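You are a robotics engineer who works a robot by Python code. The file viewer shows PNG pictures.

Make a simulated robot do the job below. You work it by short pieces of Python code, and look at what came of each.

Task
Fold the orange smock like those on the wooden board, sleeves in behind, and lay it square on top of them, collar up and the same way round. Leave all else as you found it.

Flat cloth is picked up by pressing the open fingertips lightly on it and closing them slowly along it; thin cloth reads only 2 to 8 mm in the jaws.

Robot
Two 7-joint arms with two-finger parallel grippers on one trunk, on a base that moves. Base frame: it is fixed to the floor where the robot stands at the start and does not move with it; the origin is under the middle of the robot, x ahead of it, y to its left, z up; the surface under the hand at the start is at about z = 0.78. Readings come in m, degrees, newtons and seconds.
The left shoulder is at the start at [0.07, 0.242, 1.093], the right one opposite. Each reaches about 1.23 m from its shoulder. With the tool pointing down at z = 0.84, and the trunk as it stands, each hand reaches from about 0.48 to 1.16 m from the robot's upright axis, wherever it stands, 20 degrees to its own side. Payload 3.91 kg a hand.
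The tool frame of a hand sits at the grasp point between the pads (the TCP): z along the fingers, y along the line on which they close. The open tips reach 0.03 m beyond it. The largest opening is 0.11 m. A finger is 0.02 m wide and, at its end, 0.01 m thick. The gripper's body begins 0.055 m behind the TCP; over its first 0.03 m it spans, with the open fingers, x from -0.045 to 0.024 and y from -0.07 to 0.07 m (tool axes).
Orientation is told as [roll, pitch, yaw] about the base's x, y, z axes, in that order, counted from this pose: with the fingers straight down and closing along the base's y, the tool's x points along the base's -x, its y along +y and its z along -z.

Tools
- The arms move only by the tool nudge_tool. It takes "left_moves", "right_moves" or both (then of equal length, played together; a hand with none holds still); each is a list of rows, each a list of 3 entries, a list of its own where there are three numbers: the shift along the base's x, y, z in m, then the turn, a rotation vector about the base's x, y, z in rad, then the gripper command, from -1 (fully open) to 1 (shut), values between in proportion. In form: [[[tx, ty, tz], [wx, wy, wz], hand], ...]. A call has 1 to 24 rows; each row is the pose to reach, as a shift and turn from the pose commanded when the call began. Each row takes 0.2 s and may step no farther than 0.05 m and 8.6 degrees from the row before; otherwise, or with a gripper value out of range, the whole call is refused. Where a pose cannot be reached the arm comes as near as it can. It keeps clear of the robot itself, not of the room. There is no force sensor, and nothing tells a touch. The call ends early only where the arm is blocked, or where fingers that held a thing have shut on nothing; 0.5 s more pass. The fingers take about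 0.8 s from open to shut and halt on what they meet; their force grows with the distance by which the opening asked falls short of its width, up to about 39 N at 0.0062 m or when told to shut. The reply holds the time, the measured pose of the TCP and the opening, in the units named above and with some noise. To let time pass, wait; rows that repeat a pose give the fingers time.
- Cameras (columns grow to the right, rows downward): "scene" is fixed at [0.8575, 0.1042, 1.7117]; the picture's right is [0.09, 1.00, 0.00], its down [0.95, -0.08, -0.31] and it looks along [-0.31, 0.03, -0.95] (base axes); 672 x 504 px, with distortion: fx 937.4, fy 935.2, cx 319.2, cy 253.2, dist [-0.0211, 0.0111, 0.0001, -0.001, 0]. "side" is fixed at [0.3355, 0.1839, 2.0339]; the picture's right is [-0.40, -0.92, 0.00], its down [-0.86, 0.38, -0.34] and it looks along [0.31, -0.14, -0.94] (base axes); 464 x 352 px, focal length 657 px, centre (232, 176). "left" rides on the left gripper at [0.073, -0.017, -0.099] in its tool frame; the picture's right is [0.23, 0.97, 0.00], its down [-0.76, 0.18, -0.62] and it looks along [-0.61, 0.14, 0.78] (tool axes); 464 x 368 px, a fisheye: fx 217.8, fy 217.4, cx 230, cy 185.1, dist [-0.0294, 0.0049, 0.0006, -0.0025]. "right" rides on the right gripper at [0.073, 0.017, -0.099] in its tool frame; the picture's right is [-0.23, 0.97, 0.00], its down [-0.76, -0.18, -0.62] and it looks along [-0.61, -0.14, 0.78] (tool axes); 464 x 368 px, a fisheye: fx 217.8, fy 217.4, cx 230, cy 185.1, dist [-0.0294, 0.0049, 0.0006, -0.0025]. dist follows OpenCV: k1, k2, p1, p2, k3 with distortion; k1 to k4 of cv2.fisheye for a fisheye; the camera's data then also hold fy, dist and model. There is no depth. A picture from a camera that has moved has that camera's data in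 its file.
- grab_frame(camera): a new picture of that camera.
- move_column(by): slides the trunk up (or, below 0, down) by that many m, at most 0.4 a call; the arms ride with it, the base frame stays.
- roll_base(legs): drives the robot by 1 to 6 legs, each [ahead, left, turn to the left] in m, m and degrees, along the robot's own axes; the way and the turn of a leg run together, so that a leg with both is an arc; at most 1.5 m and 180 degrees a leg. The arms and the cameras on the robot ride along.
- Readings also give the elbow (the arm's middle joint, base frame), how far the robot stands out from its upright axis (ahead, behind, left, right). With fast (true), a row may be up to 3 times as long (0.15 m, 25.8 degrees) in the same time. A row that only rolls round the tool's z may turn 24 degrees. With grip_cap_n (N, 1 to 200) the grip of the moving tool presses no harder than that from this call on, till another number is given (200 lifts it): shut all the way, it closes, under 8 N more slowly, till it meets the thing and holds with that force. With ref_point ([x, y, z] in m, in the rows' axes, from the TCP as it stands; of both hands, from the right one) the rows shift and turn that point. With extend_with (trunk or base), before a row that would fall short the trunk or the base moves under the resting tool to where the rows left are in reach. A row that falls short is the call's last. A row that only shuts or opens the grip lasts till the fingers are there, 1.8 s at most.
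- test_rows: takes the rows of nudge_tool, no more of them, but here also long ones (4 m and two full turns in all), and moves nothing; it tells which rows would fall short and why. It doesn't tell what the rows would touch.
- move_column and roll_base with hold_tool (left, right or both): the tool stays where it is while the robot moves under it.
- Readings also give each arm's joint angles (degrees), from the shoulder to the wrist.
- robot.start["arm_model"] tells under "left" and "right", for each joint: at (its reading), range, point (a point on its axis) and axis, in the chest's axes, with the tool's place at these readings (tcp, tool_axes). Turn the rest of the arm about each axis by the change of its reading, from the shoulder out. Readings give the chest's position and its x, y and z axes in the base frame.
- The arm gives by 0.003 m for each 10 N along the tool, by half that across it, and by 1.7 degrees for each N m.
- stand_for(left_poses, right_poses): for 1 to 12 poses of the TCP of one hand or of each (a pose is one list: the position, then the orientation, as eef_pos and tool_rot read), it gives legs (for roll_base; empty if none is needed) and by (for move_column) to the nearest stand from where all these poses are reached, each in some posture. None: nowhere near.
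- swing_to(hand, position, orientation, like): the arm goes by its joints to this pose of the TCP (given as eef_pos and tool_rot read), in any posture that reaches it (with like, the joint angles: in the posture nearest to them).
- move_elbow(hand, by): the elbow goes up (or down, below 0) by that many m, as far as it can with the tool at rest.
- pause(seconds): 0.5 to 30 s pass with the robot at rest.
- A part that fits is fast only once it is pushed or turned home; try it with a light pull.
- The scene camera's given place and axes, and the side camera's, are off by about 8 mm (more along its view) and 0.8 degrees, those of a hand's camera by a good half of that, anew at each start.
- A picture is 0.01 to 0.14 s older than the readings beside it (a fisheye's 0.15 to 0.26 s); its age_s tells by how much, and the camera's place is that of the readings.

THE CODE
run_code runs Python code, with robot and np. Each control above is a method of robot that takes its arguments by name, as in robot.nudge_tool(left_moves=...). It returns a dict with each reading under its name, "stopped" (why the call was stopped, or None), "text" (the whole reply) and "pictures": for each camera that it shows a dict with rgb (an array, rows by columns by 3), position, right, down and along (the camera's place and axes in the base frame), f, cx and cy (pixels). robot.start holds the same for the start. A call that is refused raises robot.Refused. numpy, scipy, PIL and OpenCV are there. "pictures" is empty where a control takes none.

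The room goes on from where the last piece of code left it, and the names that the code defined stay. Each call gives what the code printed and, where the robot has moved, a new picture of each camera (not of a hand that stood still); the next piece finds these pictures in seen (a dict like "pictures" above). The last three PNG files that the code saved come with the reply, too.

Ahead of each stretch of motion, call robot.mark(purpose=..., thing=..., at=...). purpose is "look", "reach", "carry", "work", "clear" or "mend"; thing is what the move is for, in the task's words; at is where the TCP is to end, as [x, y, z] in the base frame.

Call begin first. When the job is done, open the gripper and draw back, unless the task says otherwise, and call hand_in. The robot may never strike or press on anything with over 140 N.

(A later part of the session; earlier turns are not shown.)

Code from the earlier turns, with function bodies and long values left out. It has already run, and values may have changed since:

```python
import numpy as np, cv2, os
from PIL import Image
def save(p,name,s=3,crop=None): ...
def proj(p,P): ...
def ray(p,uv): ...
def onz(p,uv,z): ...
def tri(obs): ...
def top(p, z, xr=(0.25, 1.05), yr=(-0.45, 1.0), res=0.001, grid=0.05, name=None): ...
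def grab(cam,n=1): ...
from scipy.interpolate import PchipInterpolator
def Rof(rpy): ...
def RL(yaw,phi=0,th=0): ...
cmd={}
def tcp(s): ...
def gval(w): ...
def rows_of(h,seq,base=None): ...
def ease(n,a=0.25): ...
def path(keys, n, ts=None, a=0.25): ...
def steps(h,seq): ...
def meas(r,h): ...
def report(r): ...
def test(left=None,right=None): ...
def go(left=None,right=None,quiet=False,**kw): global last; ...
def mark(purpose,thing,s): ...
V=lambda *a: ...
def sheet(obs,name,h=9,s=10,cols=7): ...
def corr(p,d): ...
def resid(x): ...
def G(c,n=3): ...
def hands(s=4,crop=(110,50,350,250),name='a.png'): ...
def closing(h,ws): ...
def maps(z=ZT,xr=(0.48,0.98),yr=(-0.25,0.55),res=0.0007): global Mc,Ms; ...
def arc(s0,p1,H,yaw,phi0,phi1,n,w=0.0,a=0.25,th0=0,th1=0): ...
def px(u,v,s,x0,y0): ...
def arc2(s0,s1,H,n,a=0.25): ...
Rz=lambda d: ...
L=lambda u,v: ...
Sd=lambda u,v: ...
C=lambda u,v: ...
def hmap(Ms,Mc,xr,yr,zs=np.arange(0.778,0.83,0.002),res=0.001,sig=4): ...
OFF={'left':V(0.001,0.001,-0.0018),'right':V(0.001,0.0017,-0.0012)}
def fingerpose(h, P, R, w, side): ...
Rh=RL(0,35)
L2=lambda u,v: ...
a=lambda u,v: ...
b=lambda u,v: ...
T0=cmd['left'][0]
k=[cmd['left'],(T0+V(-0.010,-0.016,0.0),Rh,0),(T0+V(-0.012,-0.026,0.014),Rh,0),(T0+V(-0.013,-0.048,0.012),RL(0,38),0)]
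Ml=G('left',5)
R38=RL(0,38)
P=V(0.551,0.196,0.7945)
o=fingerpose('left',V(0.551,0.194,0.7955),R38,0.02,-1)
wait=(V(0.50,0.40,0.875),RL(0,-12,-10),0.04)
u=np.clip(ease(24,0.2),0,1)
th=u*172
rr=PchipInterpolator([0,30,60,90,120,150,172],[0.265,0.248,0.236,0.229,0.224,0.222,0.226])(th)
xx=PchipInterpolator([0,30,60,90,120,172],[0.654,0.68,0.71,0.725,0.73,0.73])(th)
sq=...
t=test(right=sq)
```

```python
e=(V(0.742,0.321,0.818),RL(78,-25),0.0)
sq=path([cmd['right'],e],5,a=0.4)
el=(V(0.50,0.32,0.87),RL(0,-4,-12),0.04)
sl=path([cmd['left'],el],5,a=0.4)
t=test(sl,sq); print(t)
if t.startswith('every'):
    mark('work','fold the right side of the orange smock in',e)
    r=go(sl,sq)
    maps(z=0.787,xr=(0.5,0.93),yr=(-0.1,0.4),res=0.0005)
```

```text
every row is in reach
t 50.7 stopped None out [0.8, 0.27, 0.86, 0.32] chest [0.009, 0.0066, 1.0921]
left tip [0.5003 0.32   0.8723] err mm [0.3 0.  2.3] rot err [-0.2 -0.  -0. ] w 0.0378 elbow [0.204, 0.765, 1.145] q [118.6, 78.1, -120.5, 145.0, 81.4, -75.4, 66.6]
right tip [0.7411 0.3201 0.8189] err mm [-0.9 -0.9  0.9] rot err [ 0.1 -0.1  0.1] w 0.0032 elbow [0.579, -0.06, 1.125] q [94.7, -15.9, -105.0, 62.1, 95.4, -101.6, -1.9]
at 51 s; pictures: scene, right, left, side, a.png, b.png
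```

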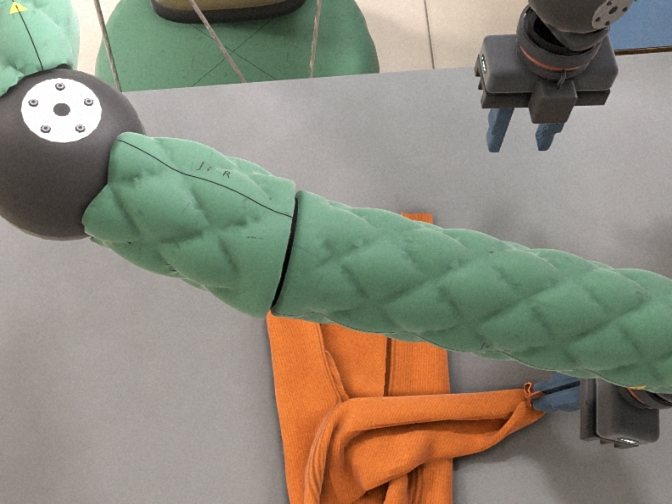

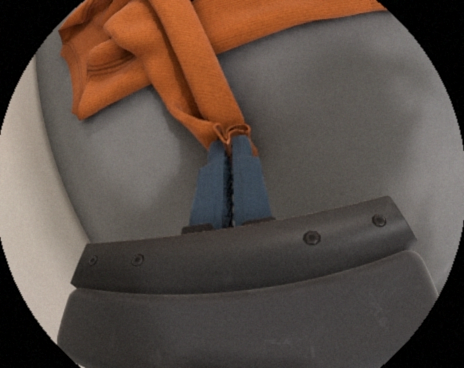

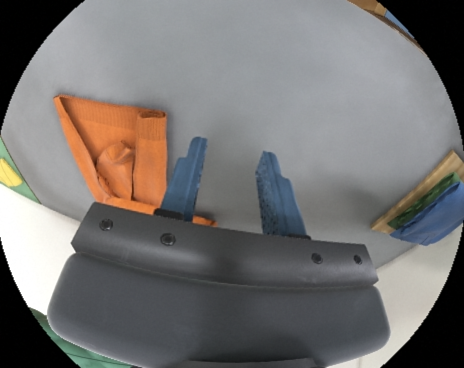

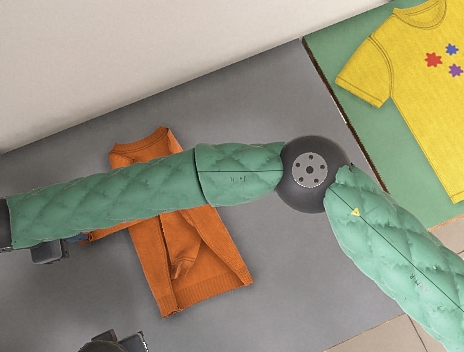

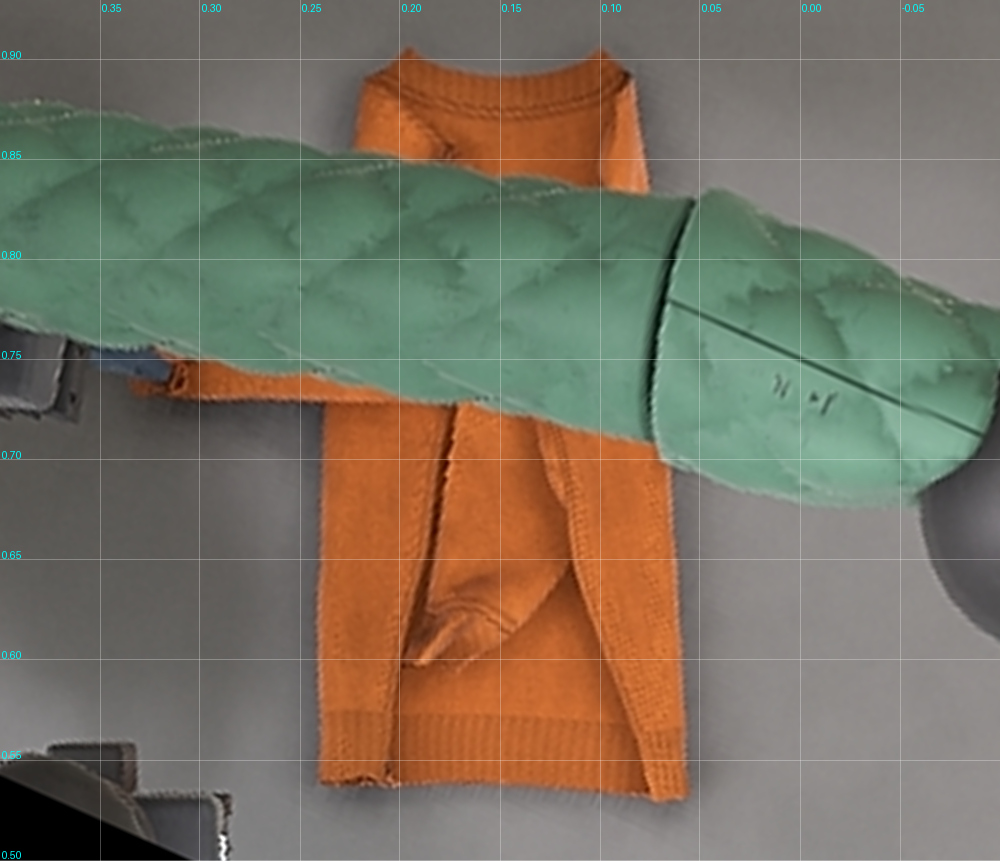

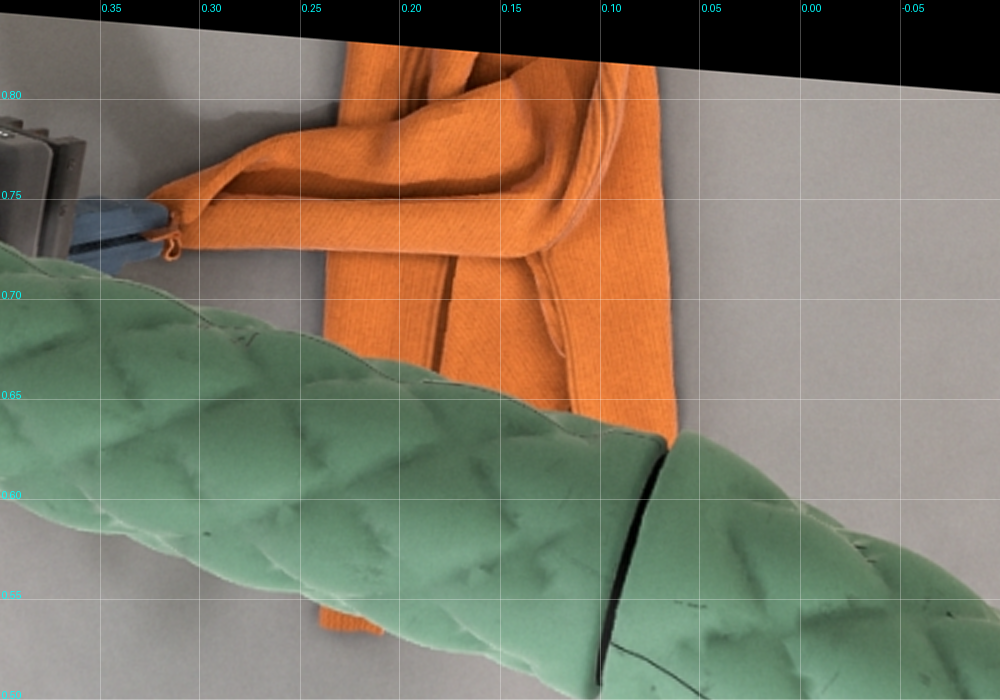

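```python
e=(V(0.622,0.125,0.806),Rz(-40)*RL(90,25),0.0)
sq=arc2(cmd['right'],e,0.075,15)
t=test(right=sq); print(steps('right',sq),t)
if t.startswith('every'):
    mark('work','fold the right sleeve of the orange smock down the back',e)
    r=go(right=sq)
    maps(z=0.789,xr=(0.5,0.93),yr=(-0.1,0.4),res=0.0005)
```

```text
(np.float64(0.0318), np.float64(4.63)) every row is in reach
t 54.4 stopped None out [0.66, 0.27, 0.85, 0.52] chest [0.0085, 0.0032, 1.0907]
left tip [0.5012 0.3193 0.8718] err mm [ 1.2 -0.7  1.8] rot err [-0.3 -0.  -0.1] w 0.0378 elbow [0.202, 0.766, 1.141] q [118.3, 78.5, -120.2, 144.7, 81.5, -75.3, 66.1]
right tip [0.6208 0.1239 0.807 ] err mm [-1.2 -1.1  1. ] rot err [0.  0.2 0.1] w 0.0032 elbow [0.573, -0.445, 1.084] q [89.9, 25.8, -99.4, 121.9, 65.0, -65.3, 52.0]
at 54 s; pictures: scene, right, side, a.png, b.png
```

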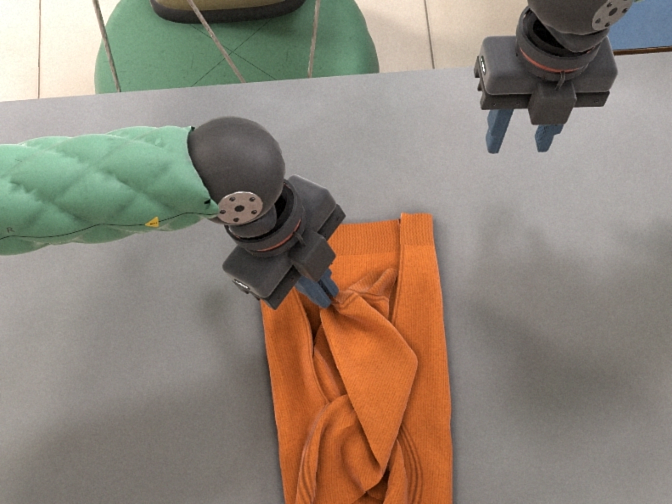

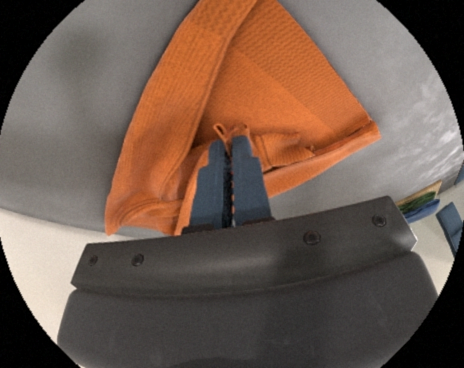

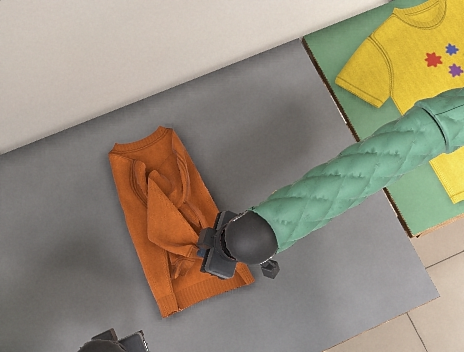

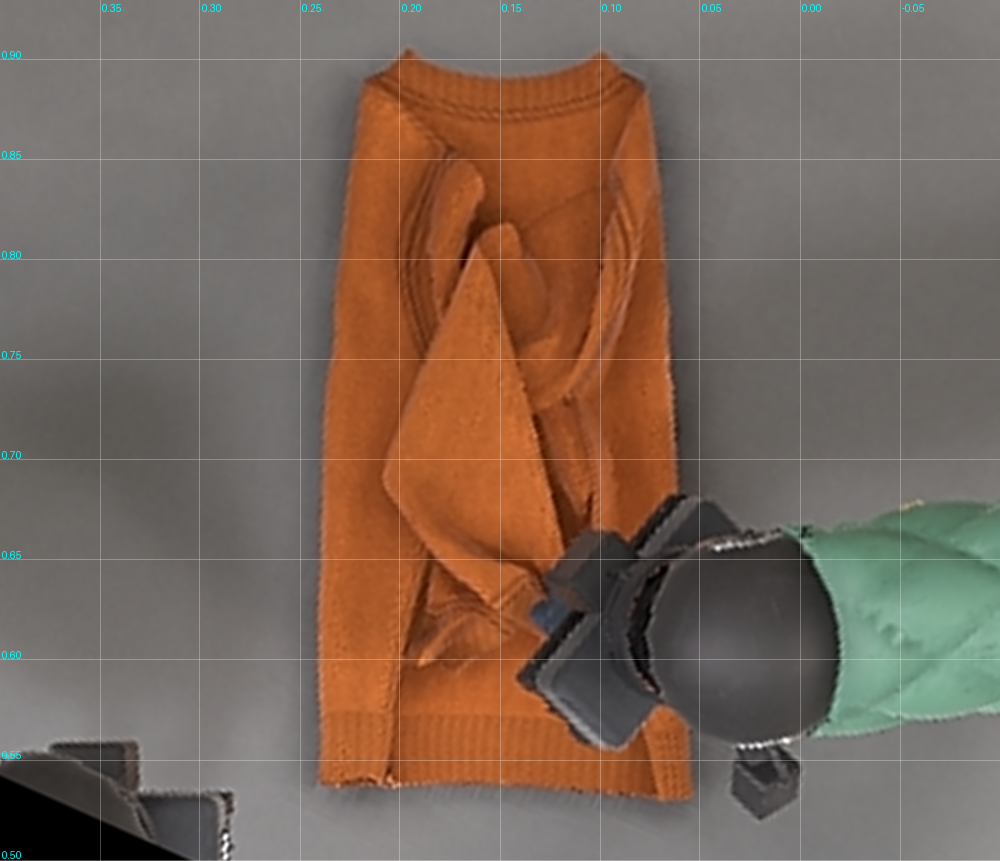

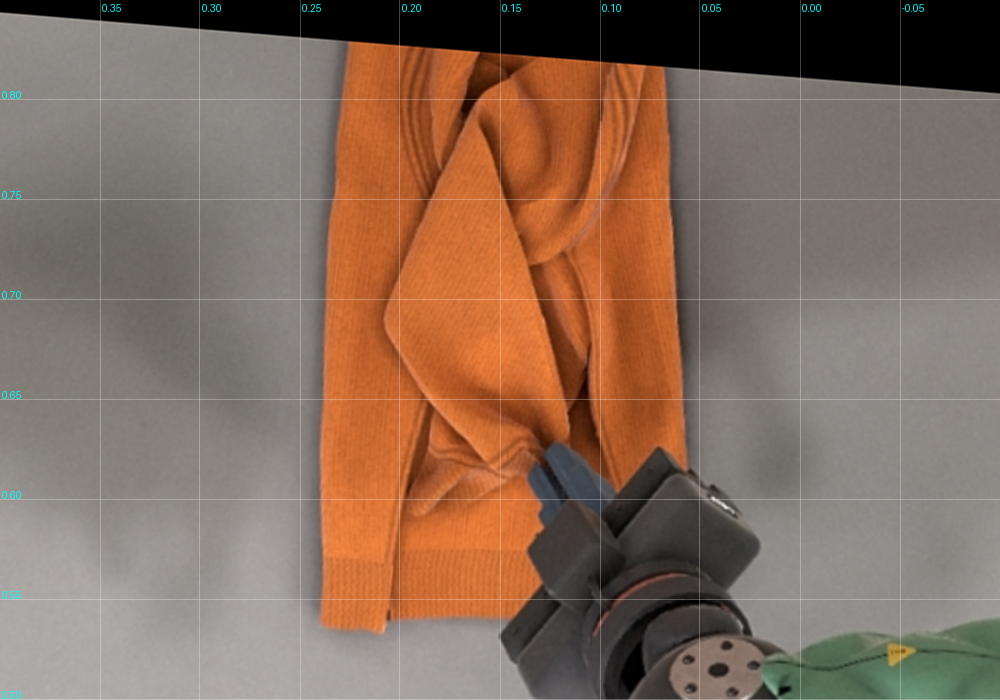

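```python
Rc=cmd['right'][1]; T=cmd['right'][0]
o=(T+V(0,0,0.001),Rc,0.032)
pR=(V(0.549,0.072,0.822)+OFF['right'],RL(90,4),0.032)
pL=(V(0.556,0.218,0.822)+OFF['left'],RL(-90,-4),0.032)
o0=(T+V(0,0,0.0005),Rc,0.016)
sr=[o0,o]+path([o,(T+V(-0.006,-0.006,0.016),Rc,0.032),(V(0.59,0.098,0.843),Rz(-25)*RL(90,17),0.032),pR],13,ts=[0,3,7,13])
sl=path([cmd['left'],pL],15)
t=test(sl,sr); print(steps('left',sl),steps('right',sr),t)
for nm,kl,kr in (('fold',[pL,(V(0.556,0.218,0.782),RL(-90,-4),0),(V(0.545,0.216,0.96),RL(-90,-4,-10),0),(V(0.68,0.214,0.92),RL(-90,-4,15),0),(V(0.775,0.214,0.80),RL(-90,-4,36),0)],
   [pR,(V(0.549,0.072,0.782),RL(90,4),0),(V(0.545,0.074,0.96),RL(90,4,-10),0),(V(0.68,0.076,0.92),RL(90,4,15),0),(V(0.775,0.076,0.80),RL(90,4,36),0)]),):
    print(nm,test(kl,kr))
print(RL(-90,0,36).apply([0,0,1]))
```

```text
(np.float64(0.0108), np.float64(7.42)) (np.float64(0.0131), np.float64(5.81)) every row is in reach
fold every row is in reach
[-5.87785252e-01 -5.55111512e-17 -8.09016994e-01]
at 54 s; pictures: scene, side
```

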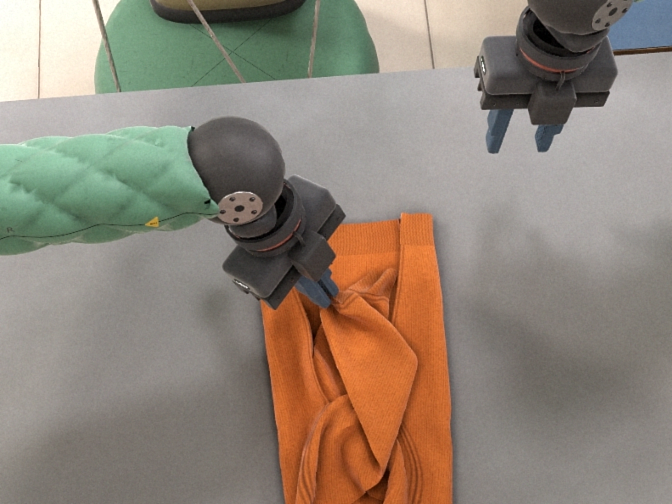

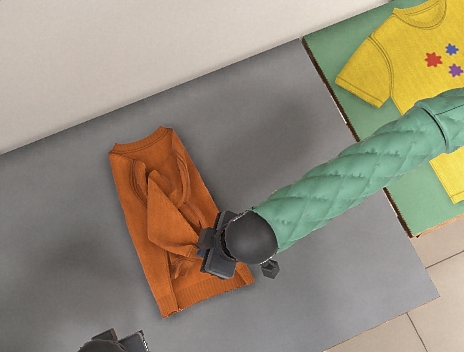

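```python
mark('reach','the hem corners of the orange smock',pL)
r=go(sl,sr)
maps(z=0.789,xr=(0.48,0.93),yr=(-0.05,0.35),res=0.0005)
Ml=G('left',4);Mr=G('right',4)
i1=top(Ml,0.788,(0.50,0.62),(0.16,0.28),0.0002,0.01); i2=top(Mr,0.788,(0.50,0.62),(0.02,0.14),0.0002,0.01)
Image.fromarray(np.hstack([i1[:600,:600],i2[:600,:600]])).save('c.png')
```

```text
t 57.7 stopped None out [0.66, 0.27, 0.77, 0.51] chest [0.0098, 0.0025, 1.0918]
left tip [0.5562 0.2179 0.8222] err mm [-0.8 -1.1  2. ] rot err [-0.4  0.1  0.1] w 0.0318 elbow [0.375, 0.679, 1.195] q [112.1, 57.0, -121.4, 133.6, 90.9, -68.6, -16.9]
right tip [0.5487 0.0724 0.8219] err mm [-1.3 -1.3  1.1] rot err [-0. -0. -0.] w 0.0322 elbow [0.574, -0.436, 1.142] q [96.4, 24.7, -101.9, 123.7, 88.6, -75.1, 8.6]
at 58 s; pictures: scene, right, left, side, a.png, b.png, c.png
```

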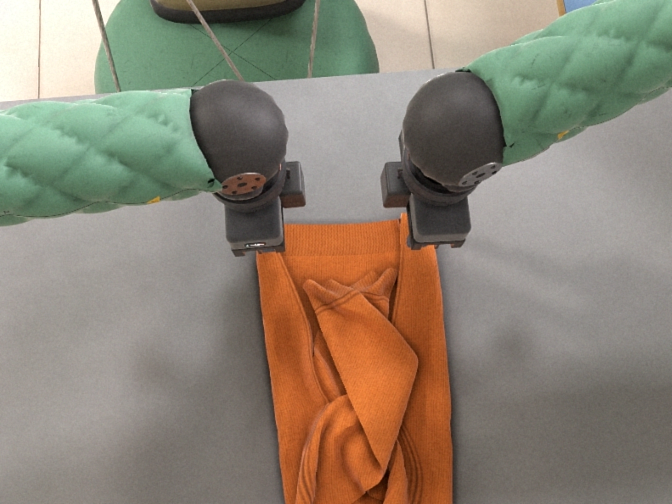

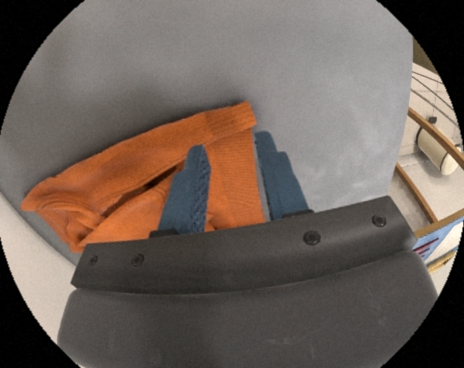

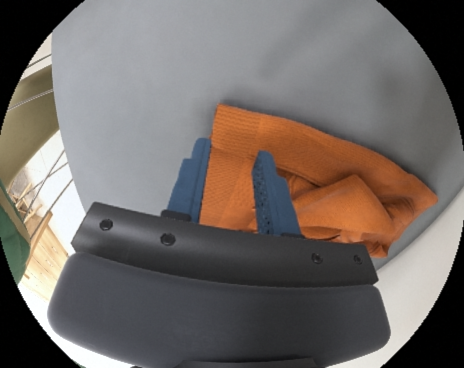

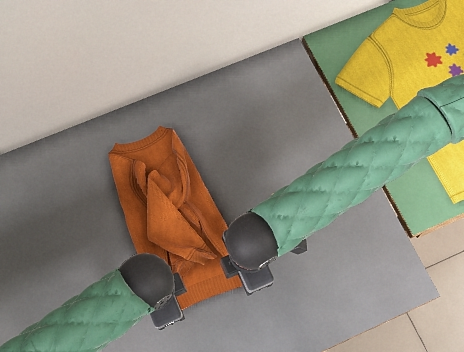

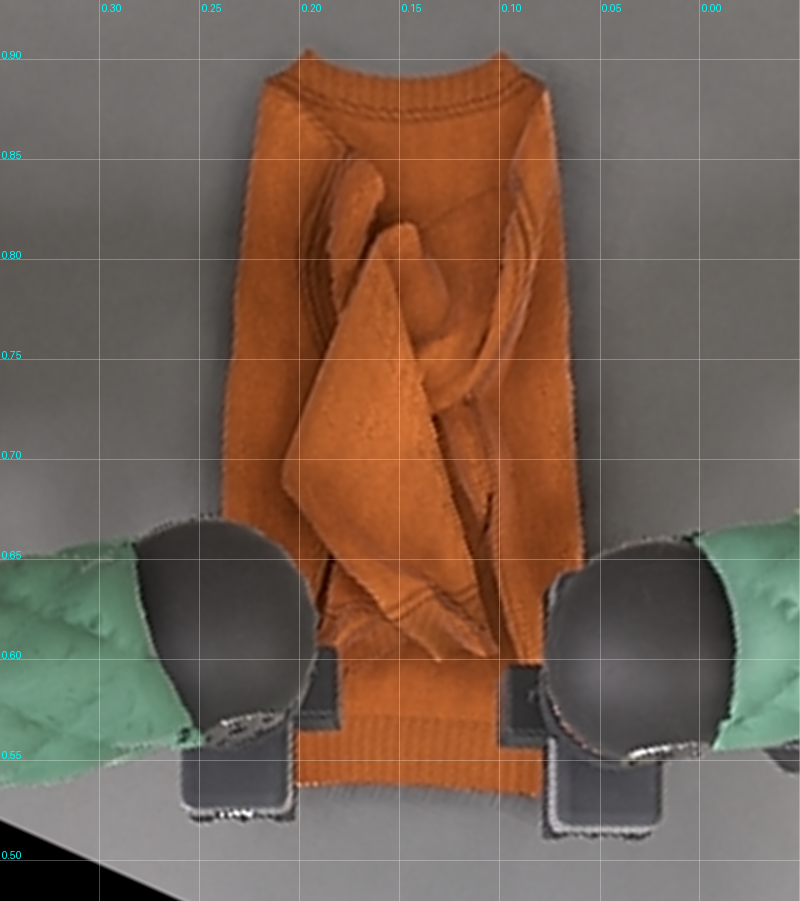

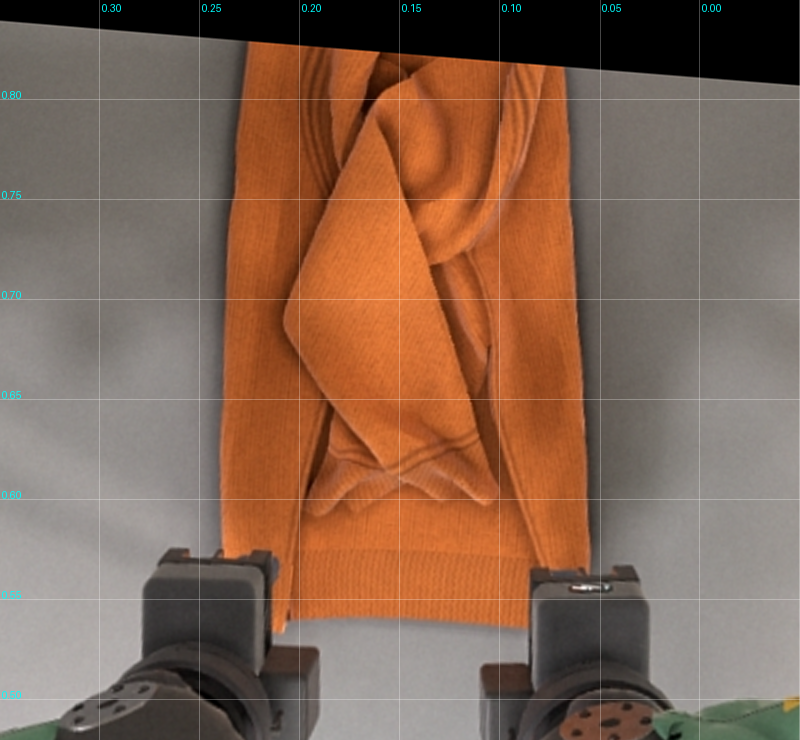

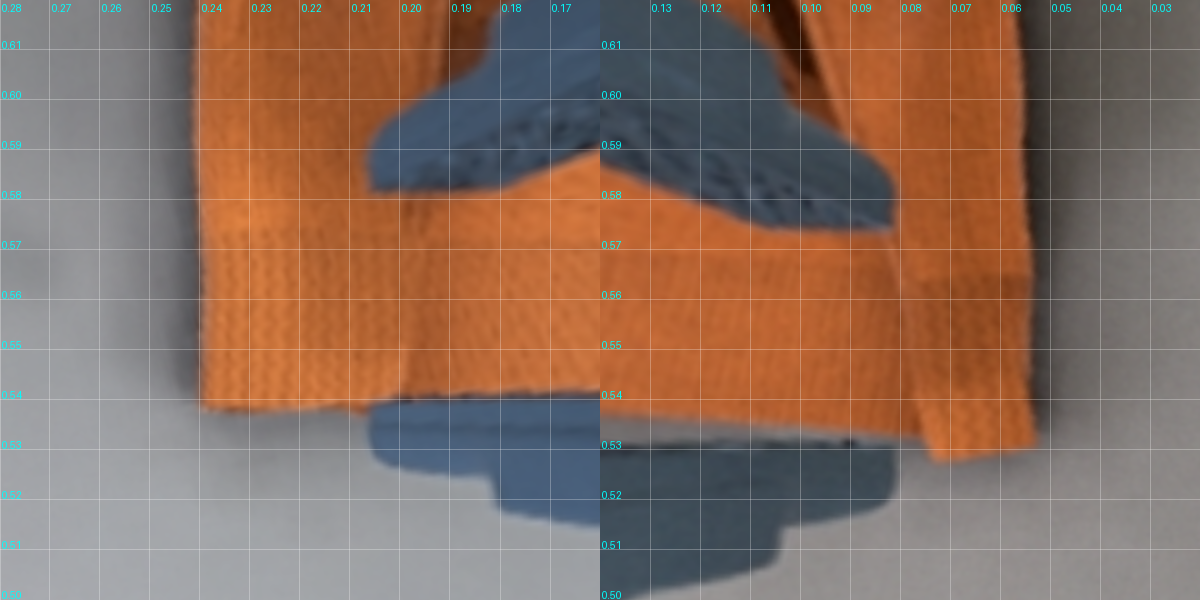

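```python
RLh,RRh=RL(-90,-4),RL(90,4)
gL=(V(0.559,0.221,0.7832)+OFF['left'],RLh,0.032); gR=(V(0.552,0.067,0.7832)+OFF['right'],RRh,0.032)
sl=path([cmd['left'],gL],6,a=0.45); sr=path([cmd['right'],gR],6,a=0.45)
mark('reach','the hem corners of the orange smock',gL)
r=go(sl,sr)
```

```text
t 59.4 stopped None out [0.66, 0.27, 0.77, 0.52] chest [0.009, 0.0021, 1.0922]
left tip [0.5588 0.2207 0.7852] err mm [-1.2 -1.3  3.8] rot err [-0.4 -0.   0.1] w 0.0319 elbow [0.384, 0.676, 1.181] q [109.2, 56.4, -123.4, 132.6, 87.1, -66.0, -16.5]
right tip [0.5519 0.0676 0.785 ] err mm [-1.1 -1.1  3. ] rot err [-0.  -0.1 -0.1] w 0.0321 elbow [0.575, -0.438, 1.118] q [93.8, 24.9, -103.9, 123.0, 85.0, -73.8, 8.4]
at 59 s; pictures: scene, right, left, side
```

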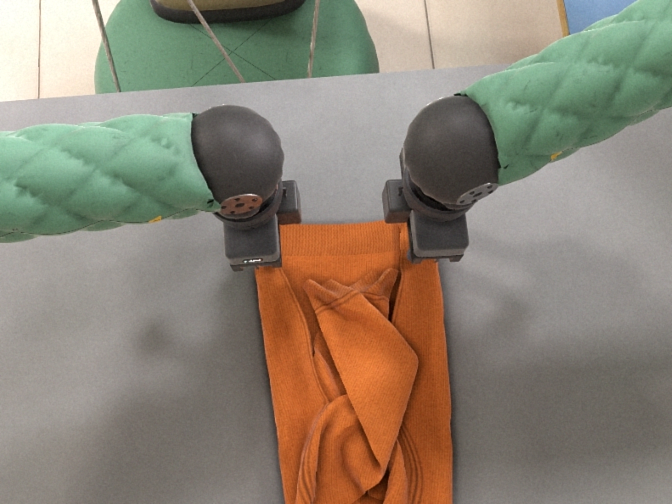

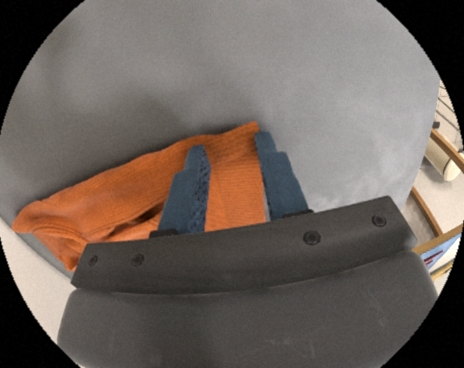

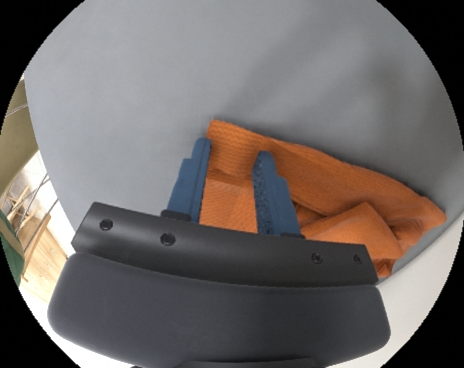

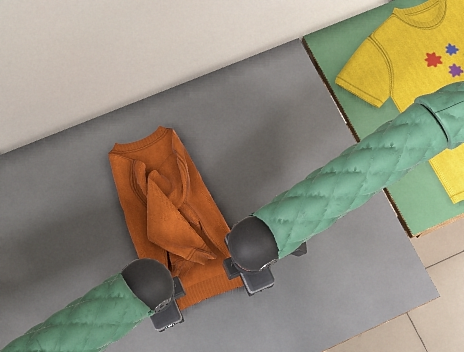

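```python
def pinch(h,ws,shift):
    T,R,w0=cmd[h]
    return [(T+shift*(w0-w)/w0,R,w) for w in ws]
ws=[0.028,0.024,0.020,0.016,0.012,0.006,0.0]
mark('work','pinch the hem corners of the orange smock',cmd['left'])
r=go(pinch('left',ws,V(0.009,0,0)),pinch('right',ws,V(0.009,0,0)))
hands(5,(150,80,330,230))
```

```text
t 61.2 stopped None out [0.66, 0.27, 0.77, 0.52] chest [0.0087, 0.0023, 1.0878]
left tip [0.5671 0.2211 0.7849] err mm [-1.9 -0.9  3.5] rot err [-0.3 -0.   0.3] w 0.002 elbow [0.386, 0.674, 1.178] q [109.4, 56.1, -122.9, 131.6, 87.8, -66.4, -17.1]
right tip [0.56   0.0676 0.7846] err mm [-2.  -1.1  2.6] rot err [ 0.2  0.2 -0.3] w 0.0027 elbow [0.574, -0.438, 1.12] q [94.6, 25.0, -104.2, 122.1, 86.1, -73.1, 7.4]
at 61 s; pictures: scene, right, left, side, a.png
```

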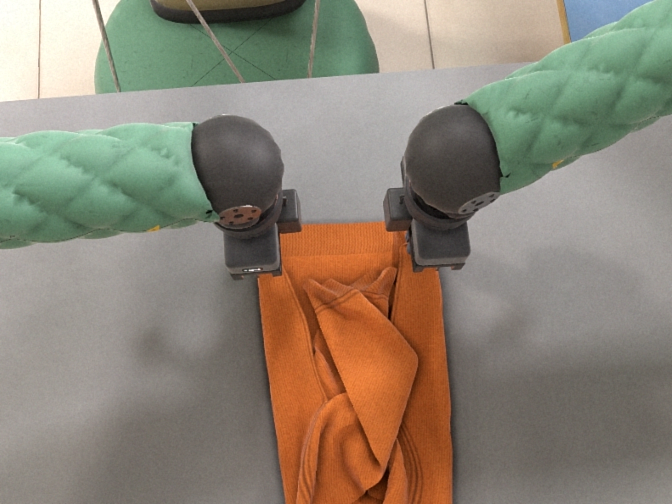

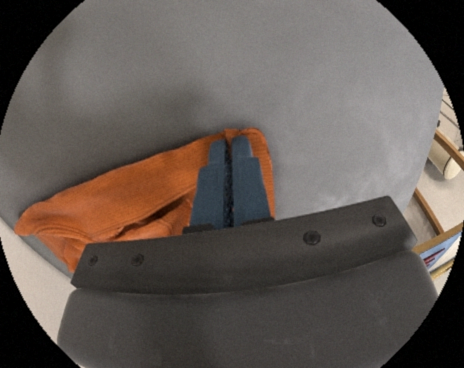

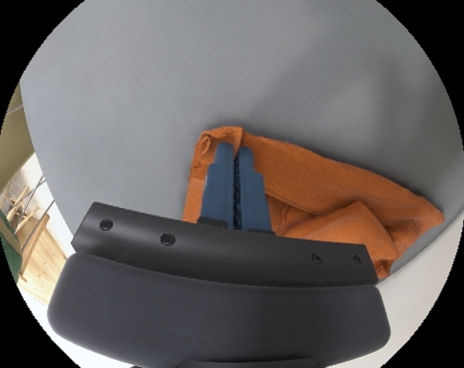

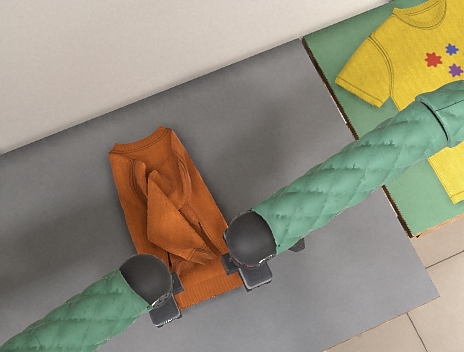

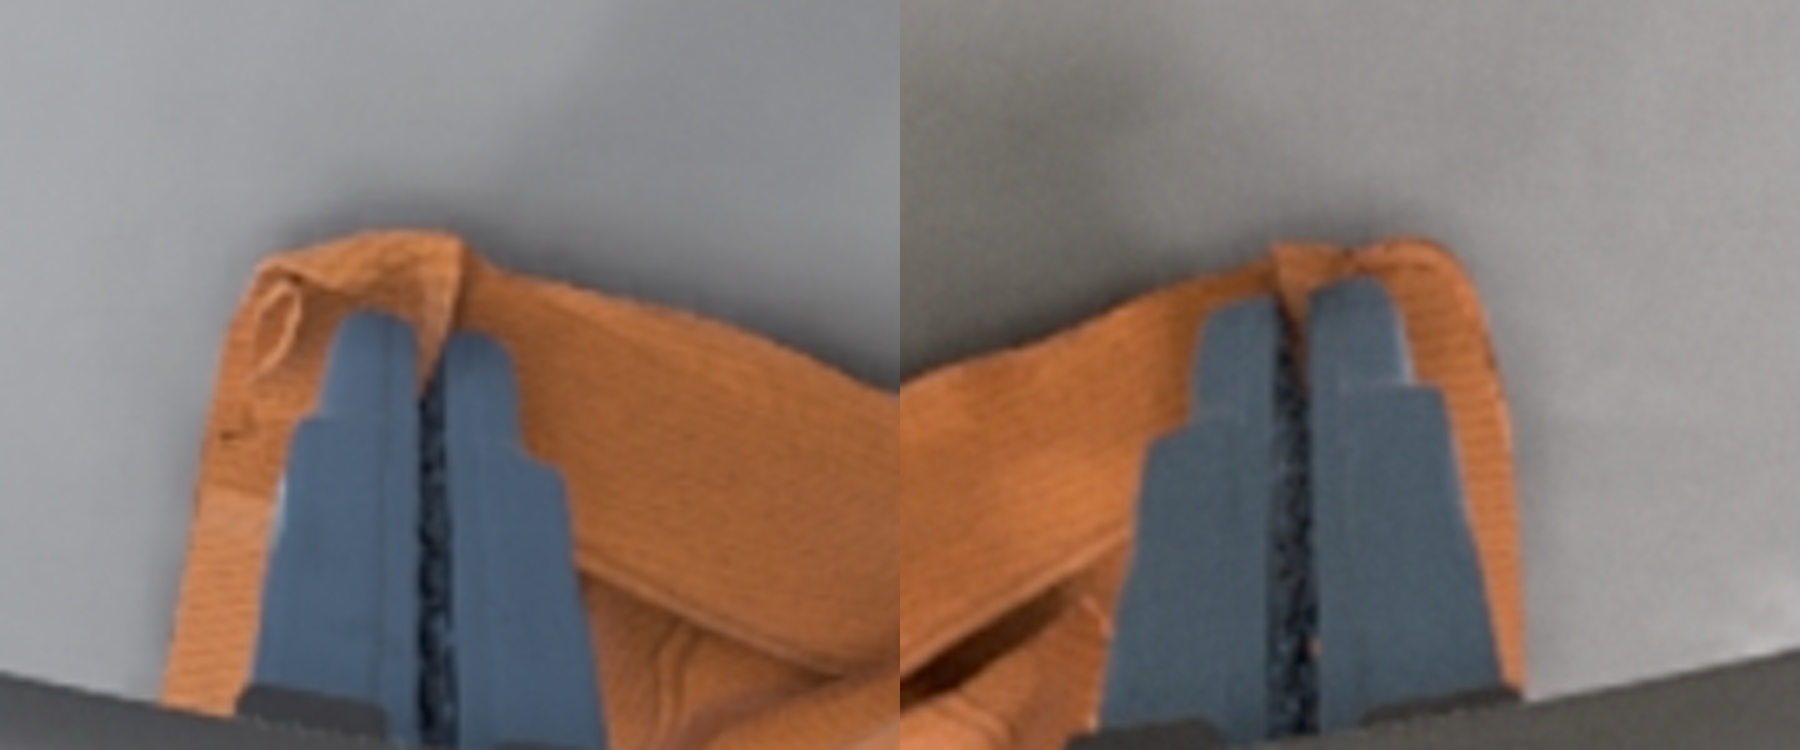

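```python
def two(keysL,keysR,n,ts=None,a=0.25):
    return path([cmd['left']]+keysL,n,ts,a),path([cmd['right']]+keysR,n,ts,a)
def LR(x,z,th,yl=0.221,yr=0.069,w=0.0,dx=0): return (V(x+dx,yl,z)+OFF['left'],RL(-90,-4,th),w),(V(x-dx,yr,z)+OFF['right'],RL(90,4,th),w)
k=[LR(0.560,0.83,-5,0.222,0.068,dx=0.002),LR(0.552,0.90,-6,0.223,0.070),LR(0.556,0.955,0,0.223,0.071)]
sl,sr=two([q[0] for q in k],[q[1] for q in k],12,ts=[0,1,2.3,3.4])
t=test(sl,sr); print(t)
if t.startswith('every'):
    mark('work','fold the orange smock in half',sl[-1])
    r=go(sl,sr)
    maps(z=0.786,xr=(0.48,0.93),yr=(-0.05,0.35),res=0.0005)
    hands(2,(0,0,464,300),'c.png')
```

```text
every row is in reach
t 64.0 stopped None out [0.65, 0.27, 0.78, 0.52] chest [0.0095, 0.0025, 1.0873]
left tip [0.5559 0.2229 0.9549] err mm [-1.1 -1.1  1.7] rot err [-0.  -0.3 -0.2] w 0.002 elbow [0.338, 0.687, 1.242] q [122.7, 58.8, -114.8, 133.1, 105.3, -77.9, -20.7]
right tip [0.5559 0.0714 0.9554] err mm [-1.1 -1.3  1.6] rot err [-0.1  0.3  0. ] w 0.0027 elbow [0.556, -0.446, 1.215] q [105.0, 25.9, -94.1, 122.2, 102.2, -81.0, 5.3]
at 64 s; pictures: scene, right, left, side, a.png, b.png, c.png
```

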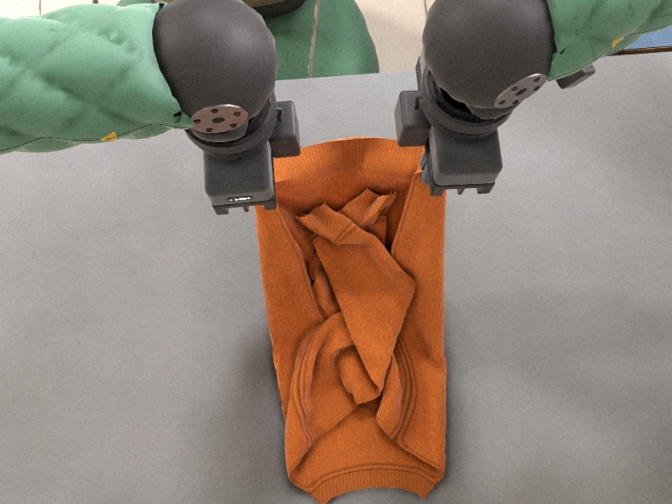

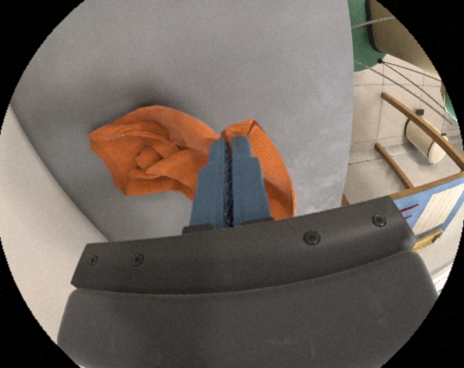

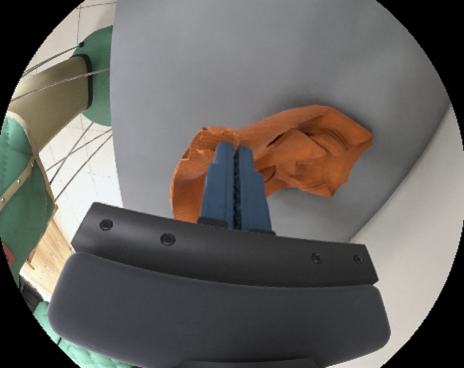

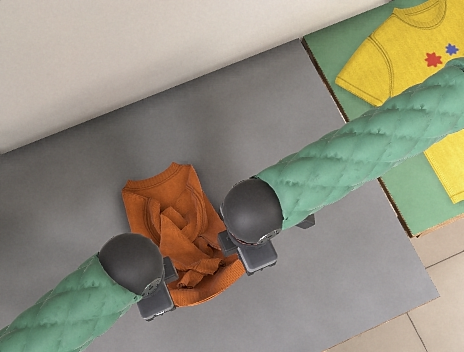

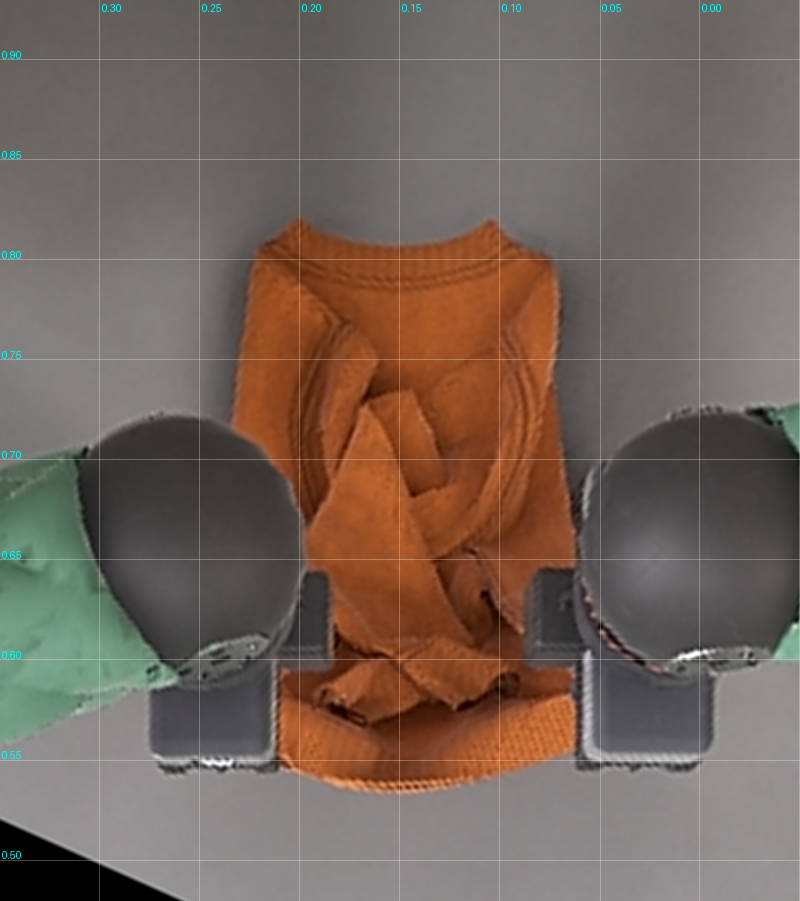

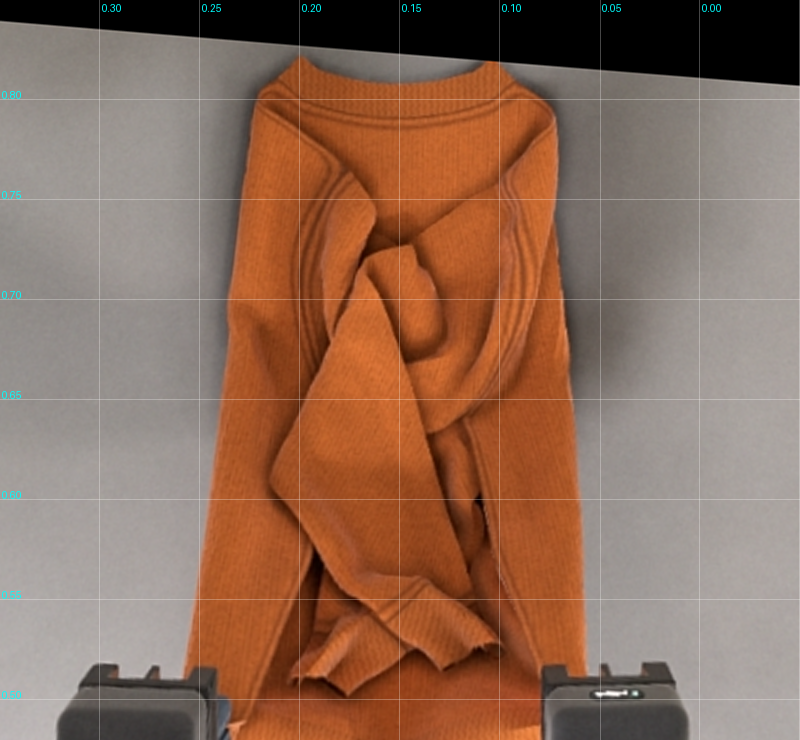

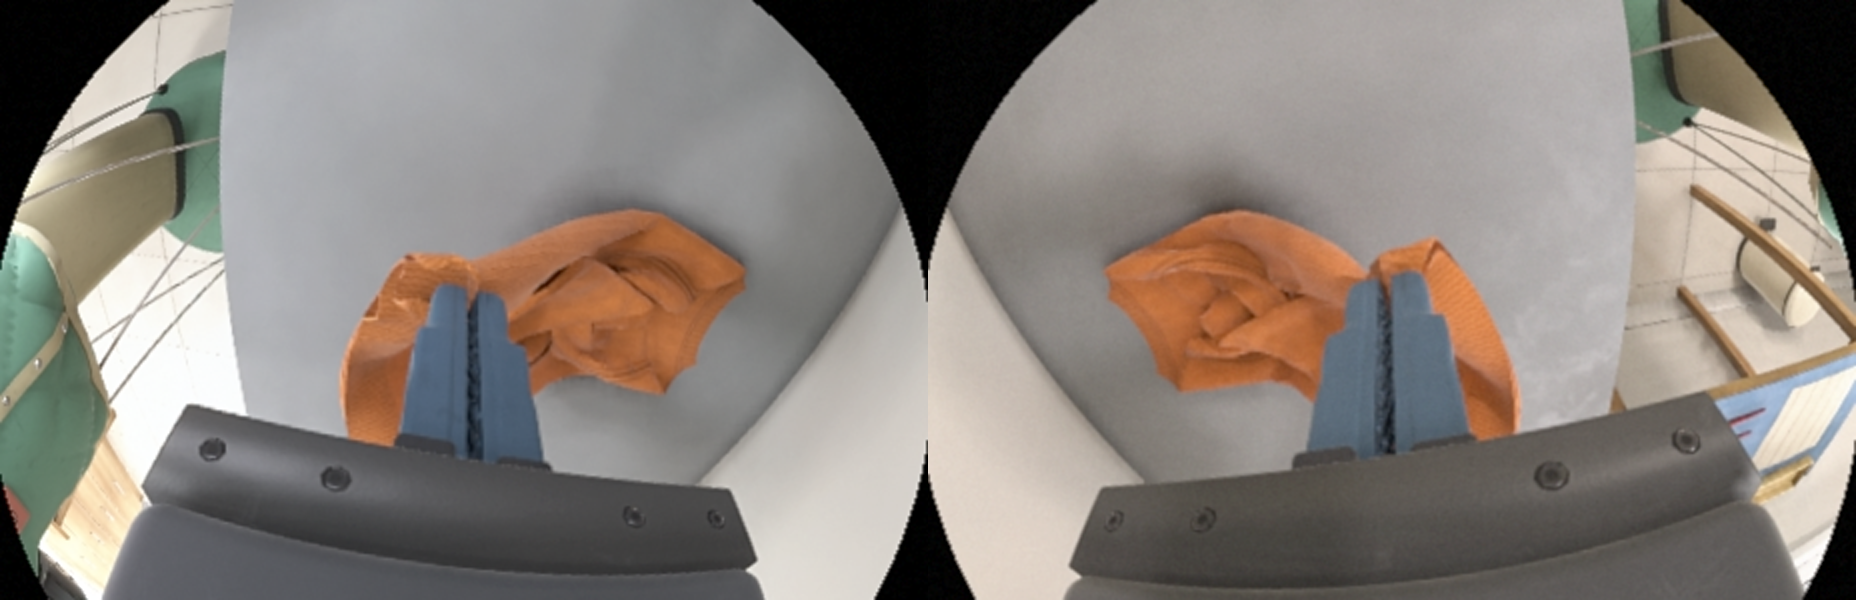

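```python
k=[LR(0.605,0.94,6,0.223,0.072),LR(0.665,0.926,13,0.223,0.073),LR(0.722,0.897,20,0.222,0.074),LR(0.764,0.85,27,0.222,0.075),LR(0.779,0.808,32,0.222,0.075)]
sl,sr=two([q[0] for q in k],[q[1] for q in k],15,ts=[0,1,2.15,3.35,4.55,5.5])
t=test(sl,sr); print(t,steps('left',sl))
if t.startswith('every'):
    mark('work','fold the orange smock in half',sl[-1])
    r=go(sl,sr)
    maps(z=0.795,xr=(0.55,0.93),yr=(-0.05,0.35),res=0.0005)
    hands(2,(0,0,464,300),'c.png')
```

```text
every row is in reach (np.float64(0.0261), np.float64(2.77))
t 67.6 stopped None out [0.97, 0.27, 0.64, 0.43] chest [0.0128, 0.0022, 1.0878]
left tip [0.7789 0.2217 0.8083] err mm [-1.1 -1.3  2.1] rot err [-0.4  0.  -0.1] w 0.002 elbow [0.517, 0.54, 1.161] q [101.3, 36.8, -116.9, 85.0, 125.8, -91.6, -48.7]
right tip [0.7784 0.0756 0.8077] err mm [-1.6 -1.1  0.9] rot err [-0.1  0.2  0. ] w 0.0025 elbow [0.601, -0.35, 1.066] q [88.0, 15.3, -96.3, 74.8, 119.1, -95.7, -29.7]
at 68 s; pictures: scene, right, left, side, a.png, b.png, c.png
```

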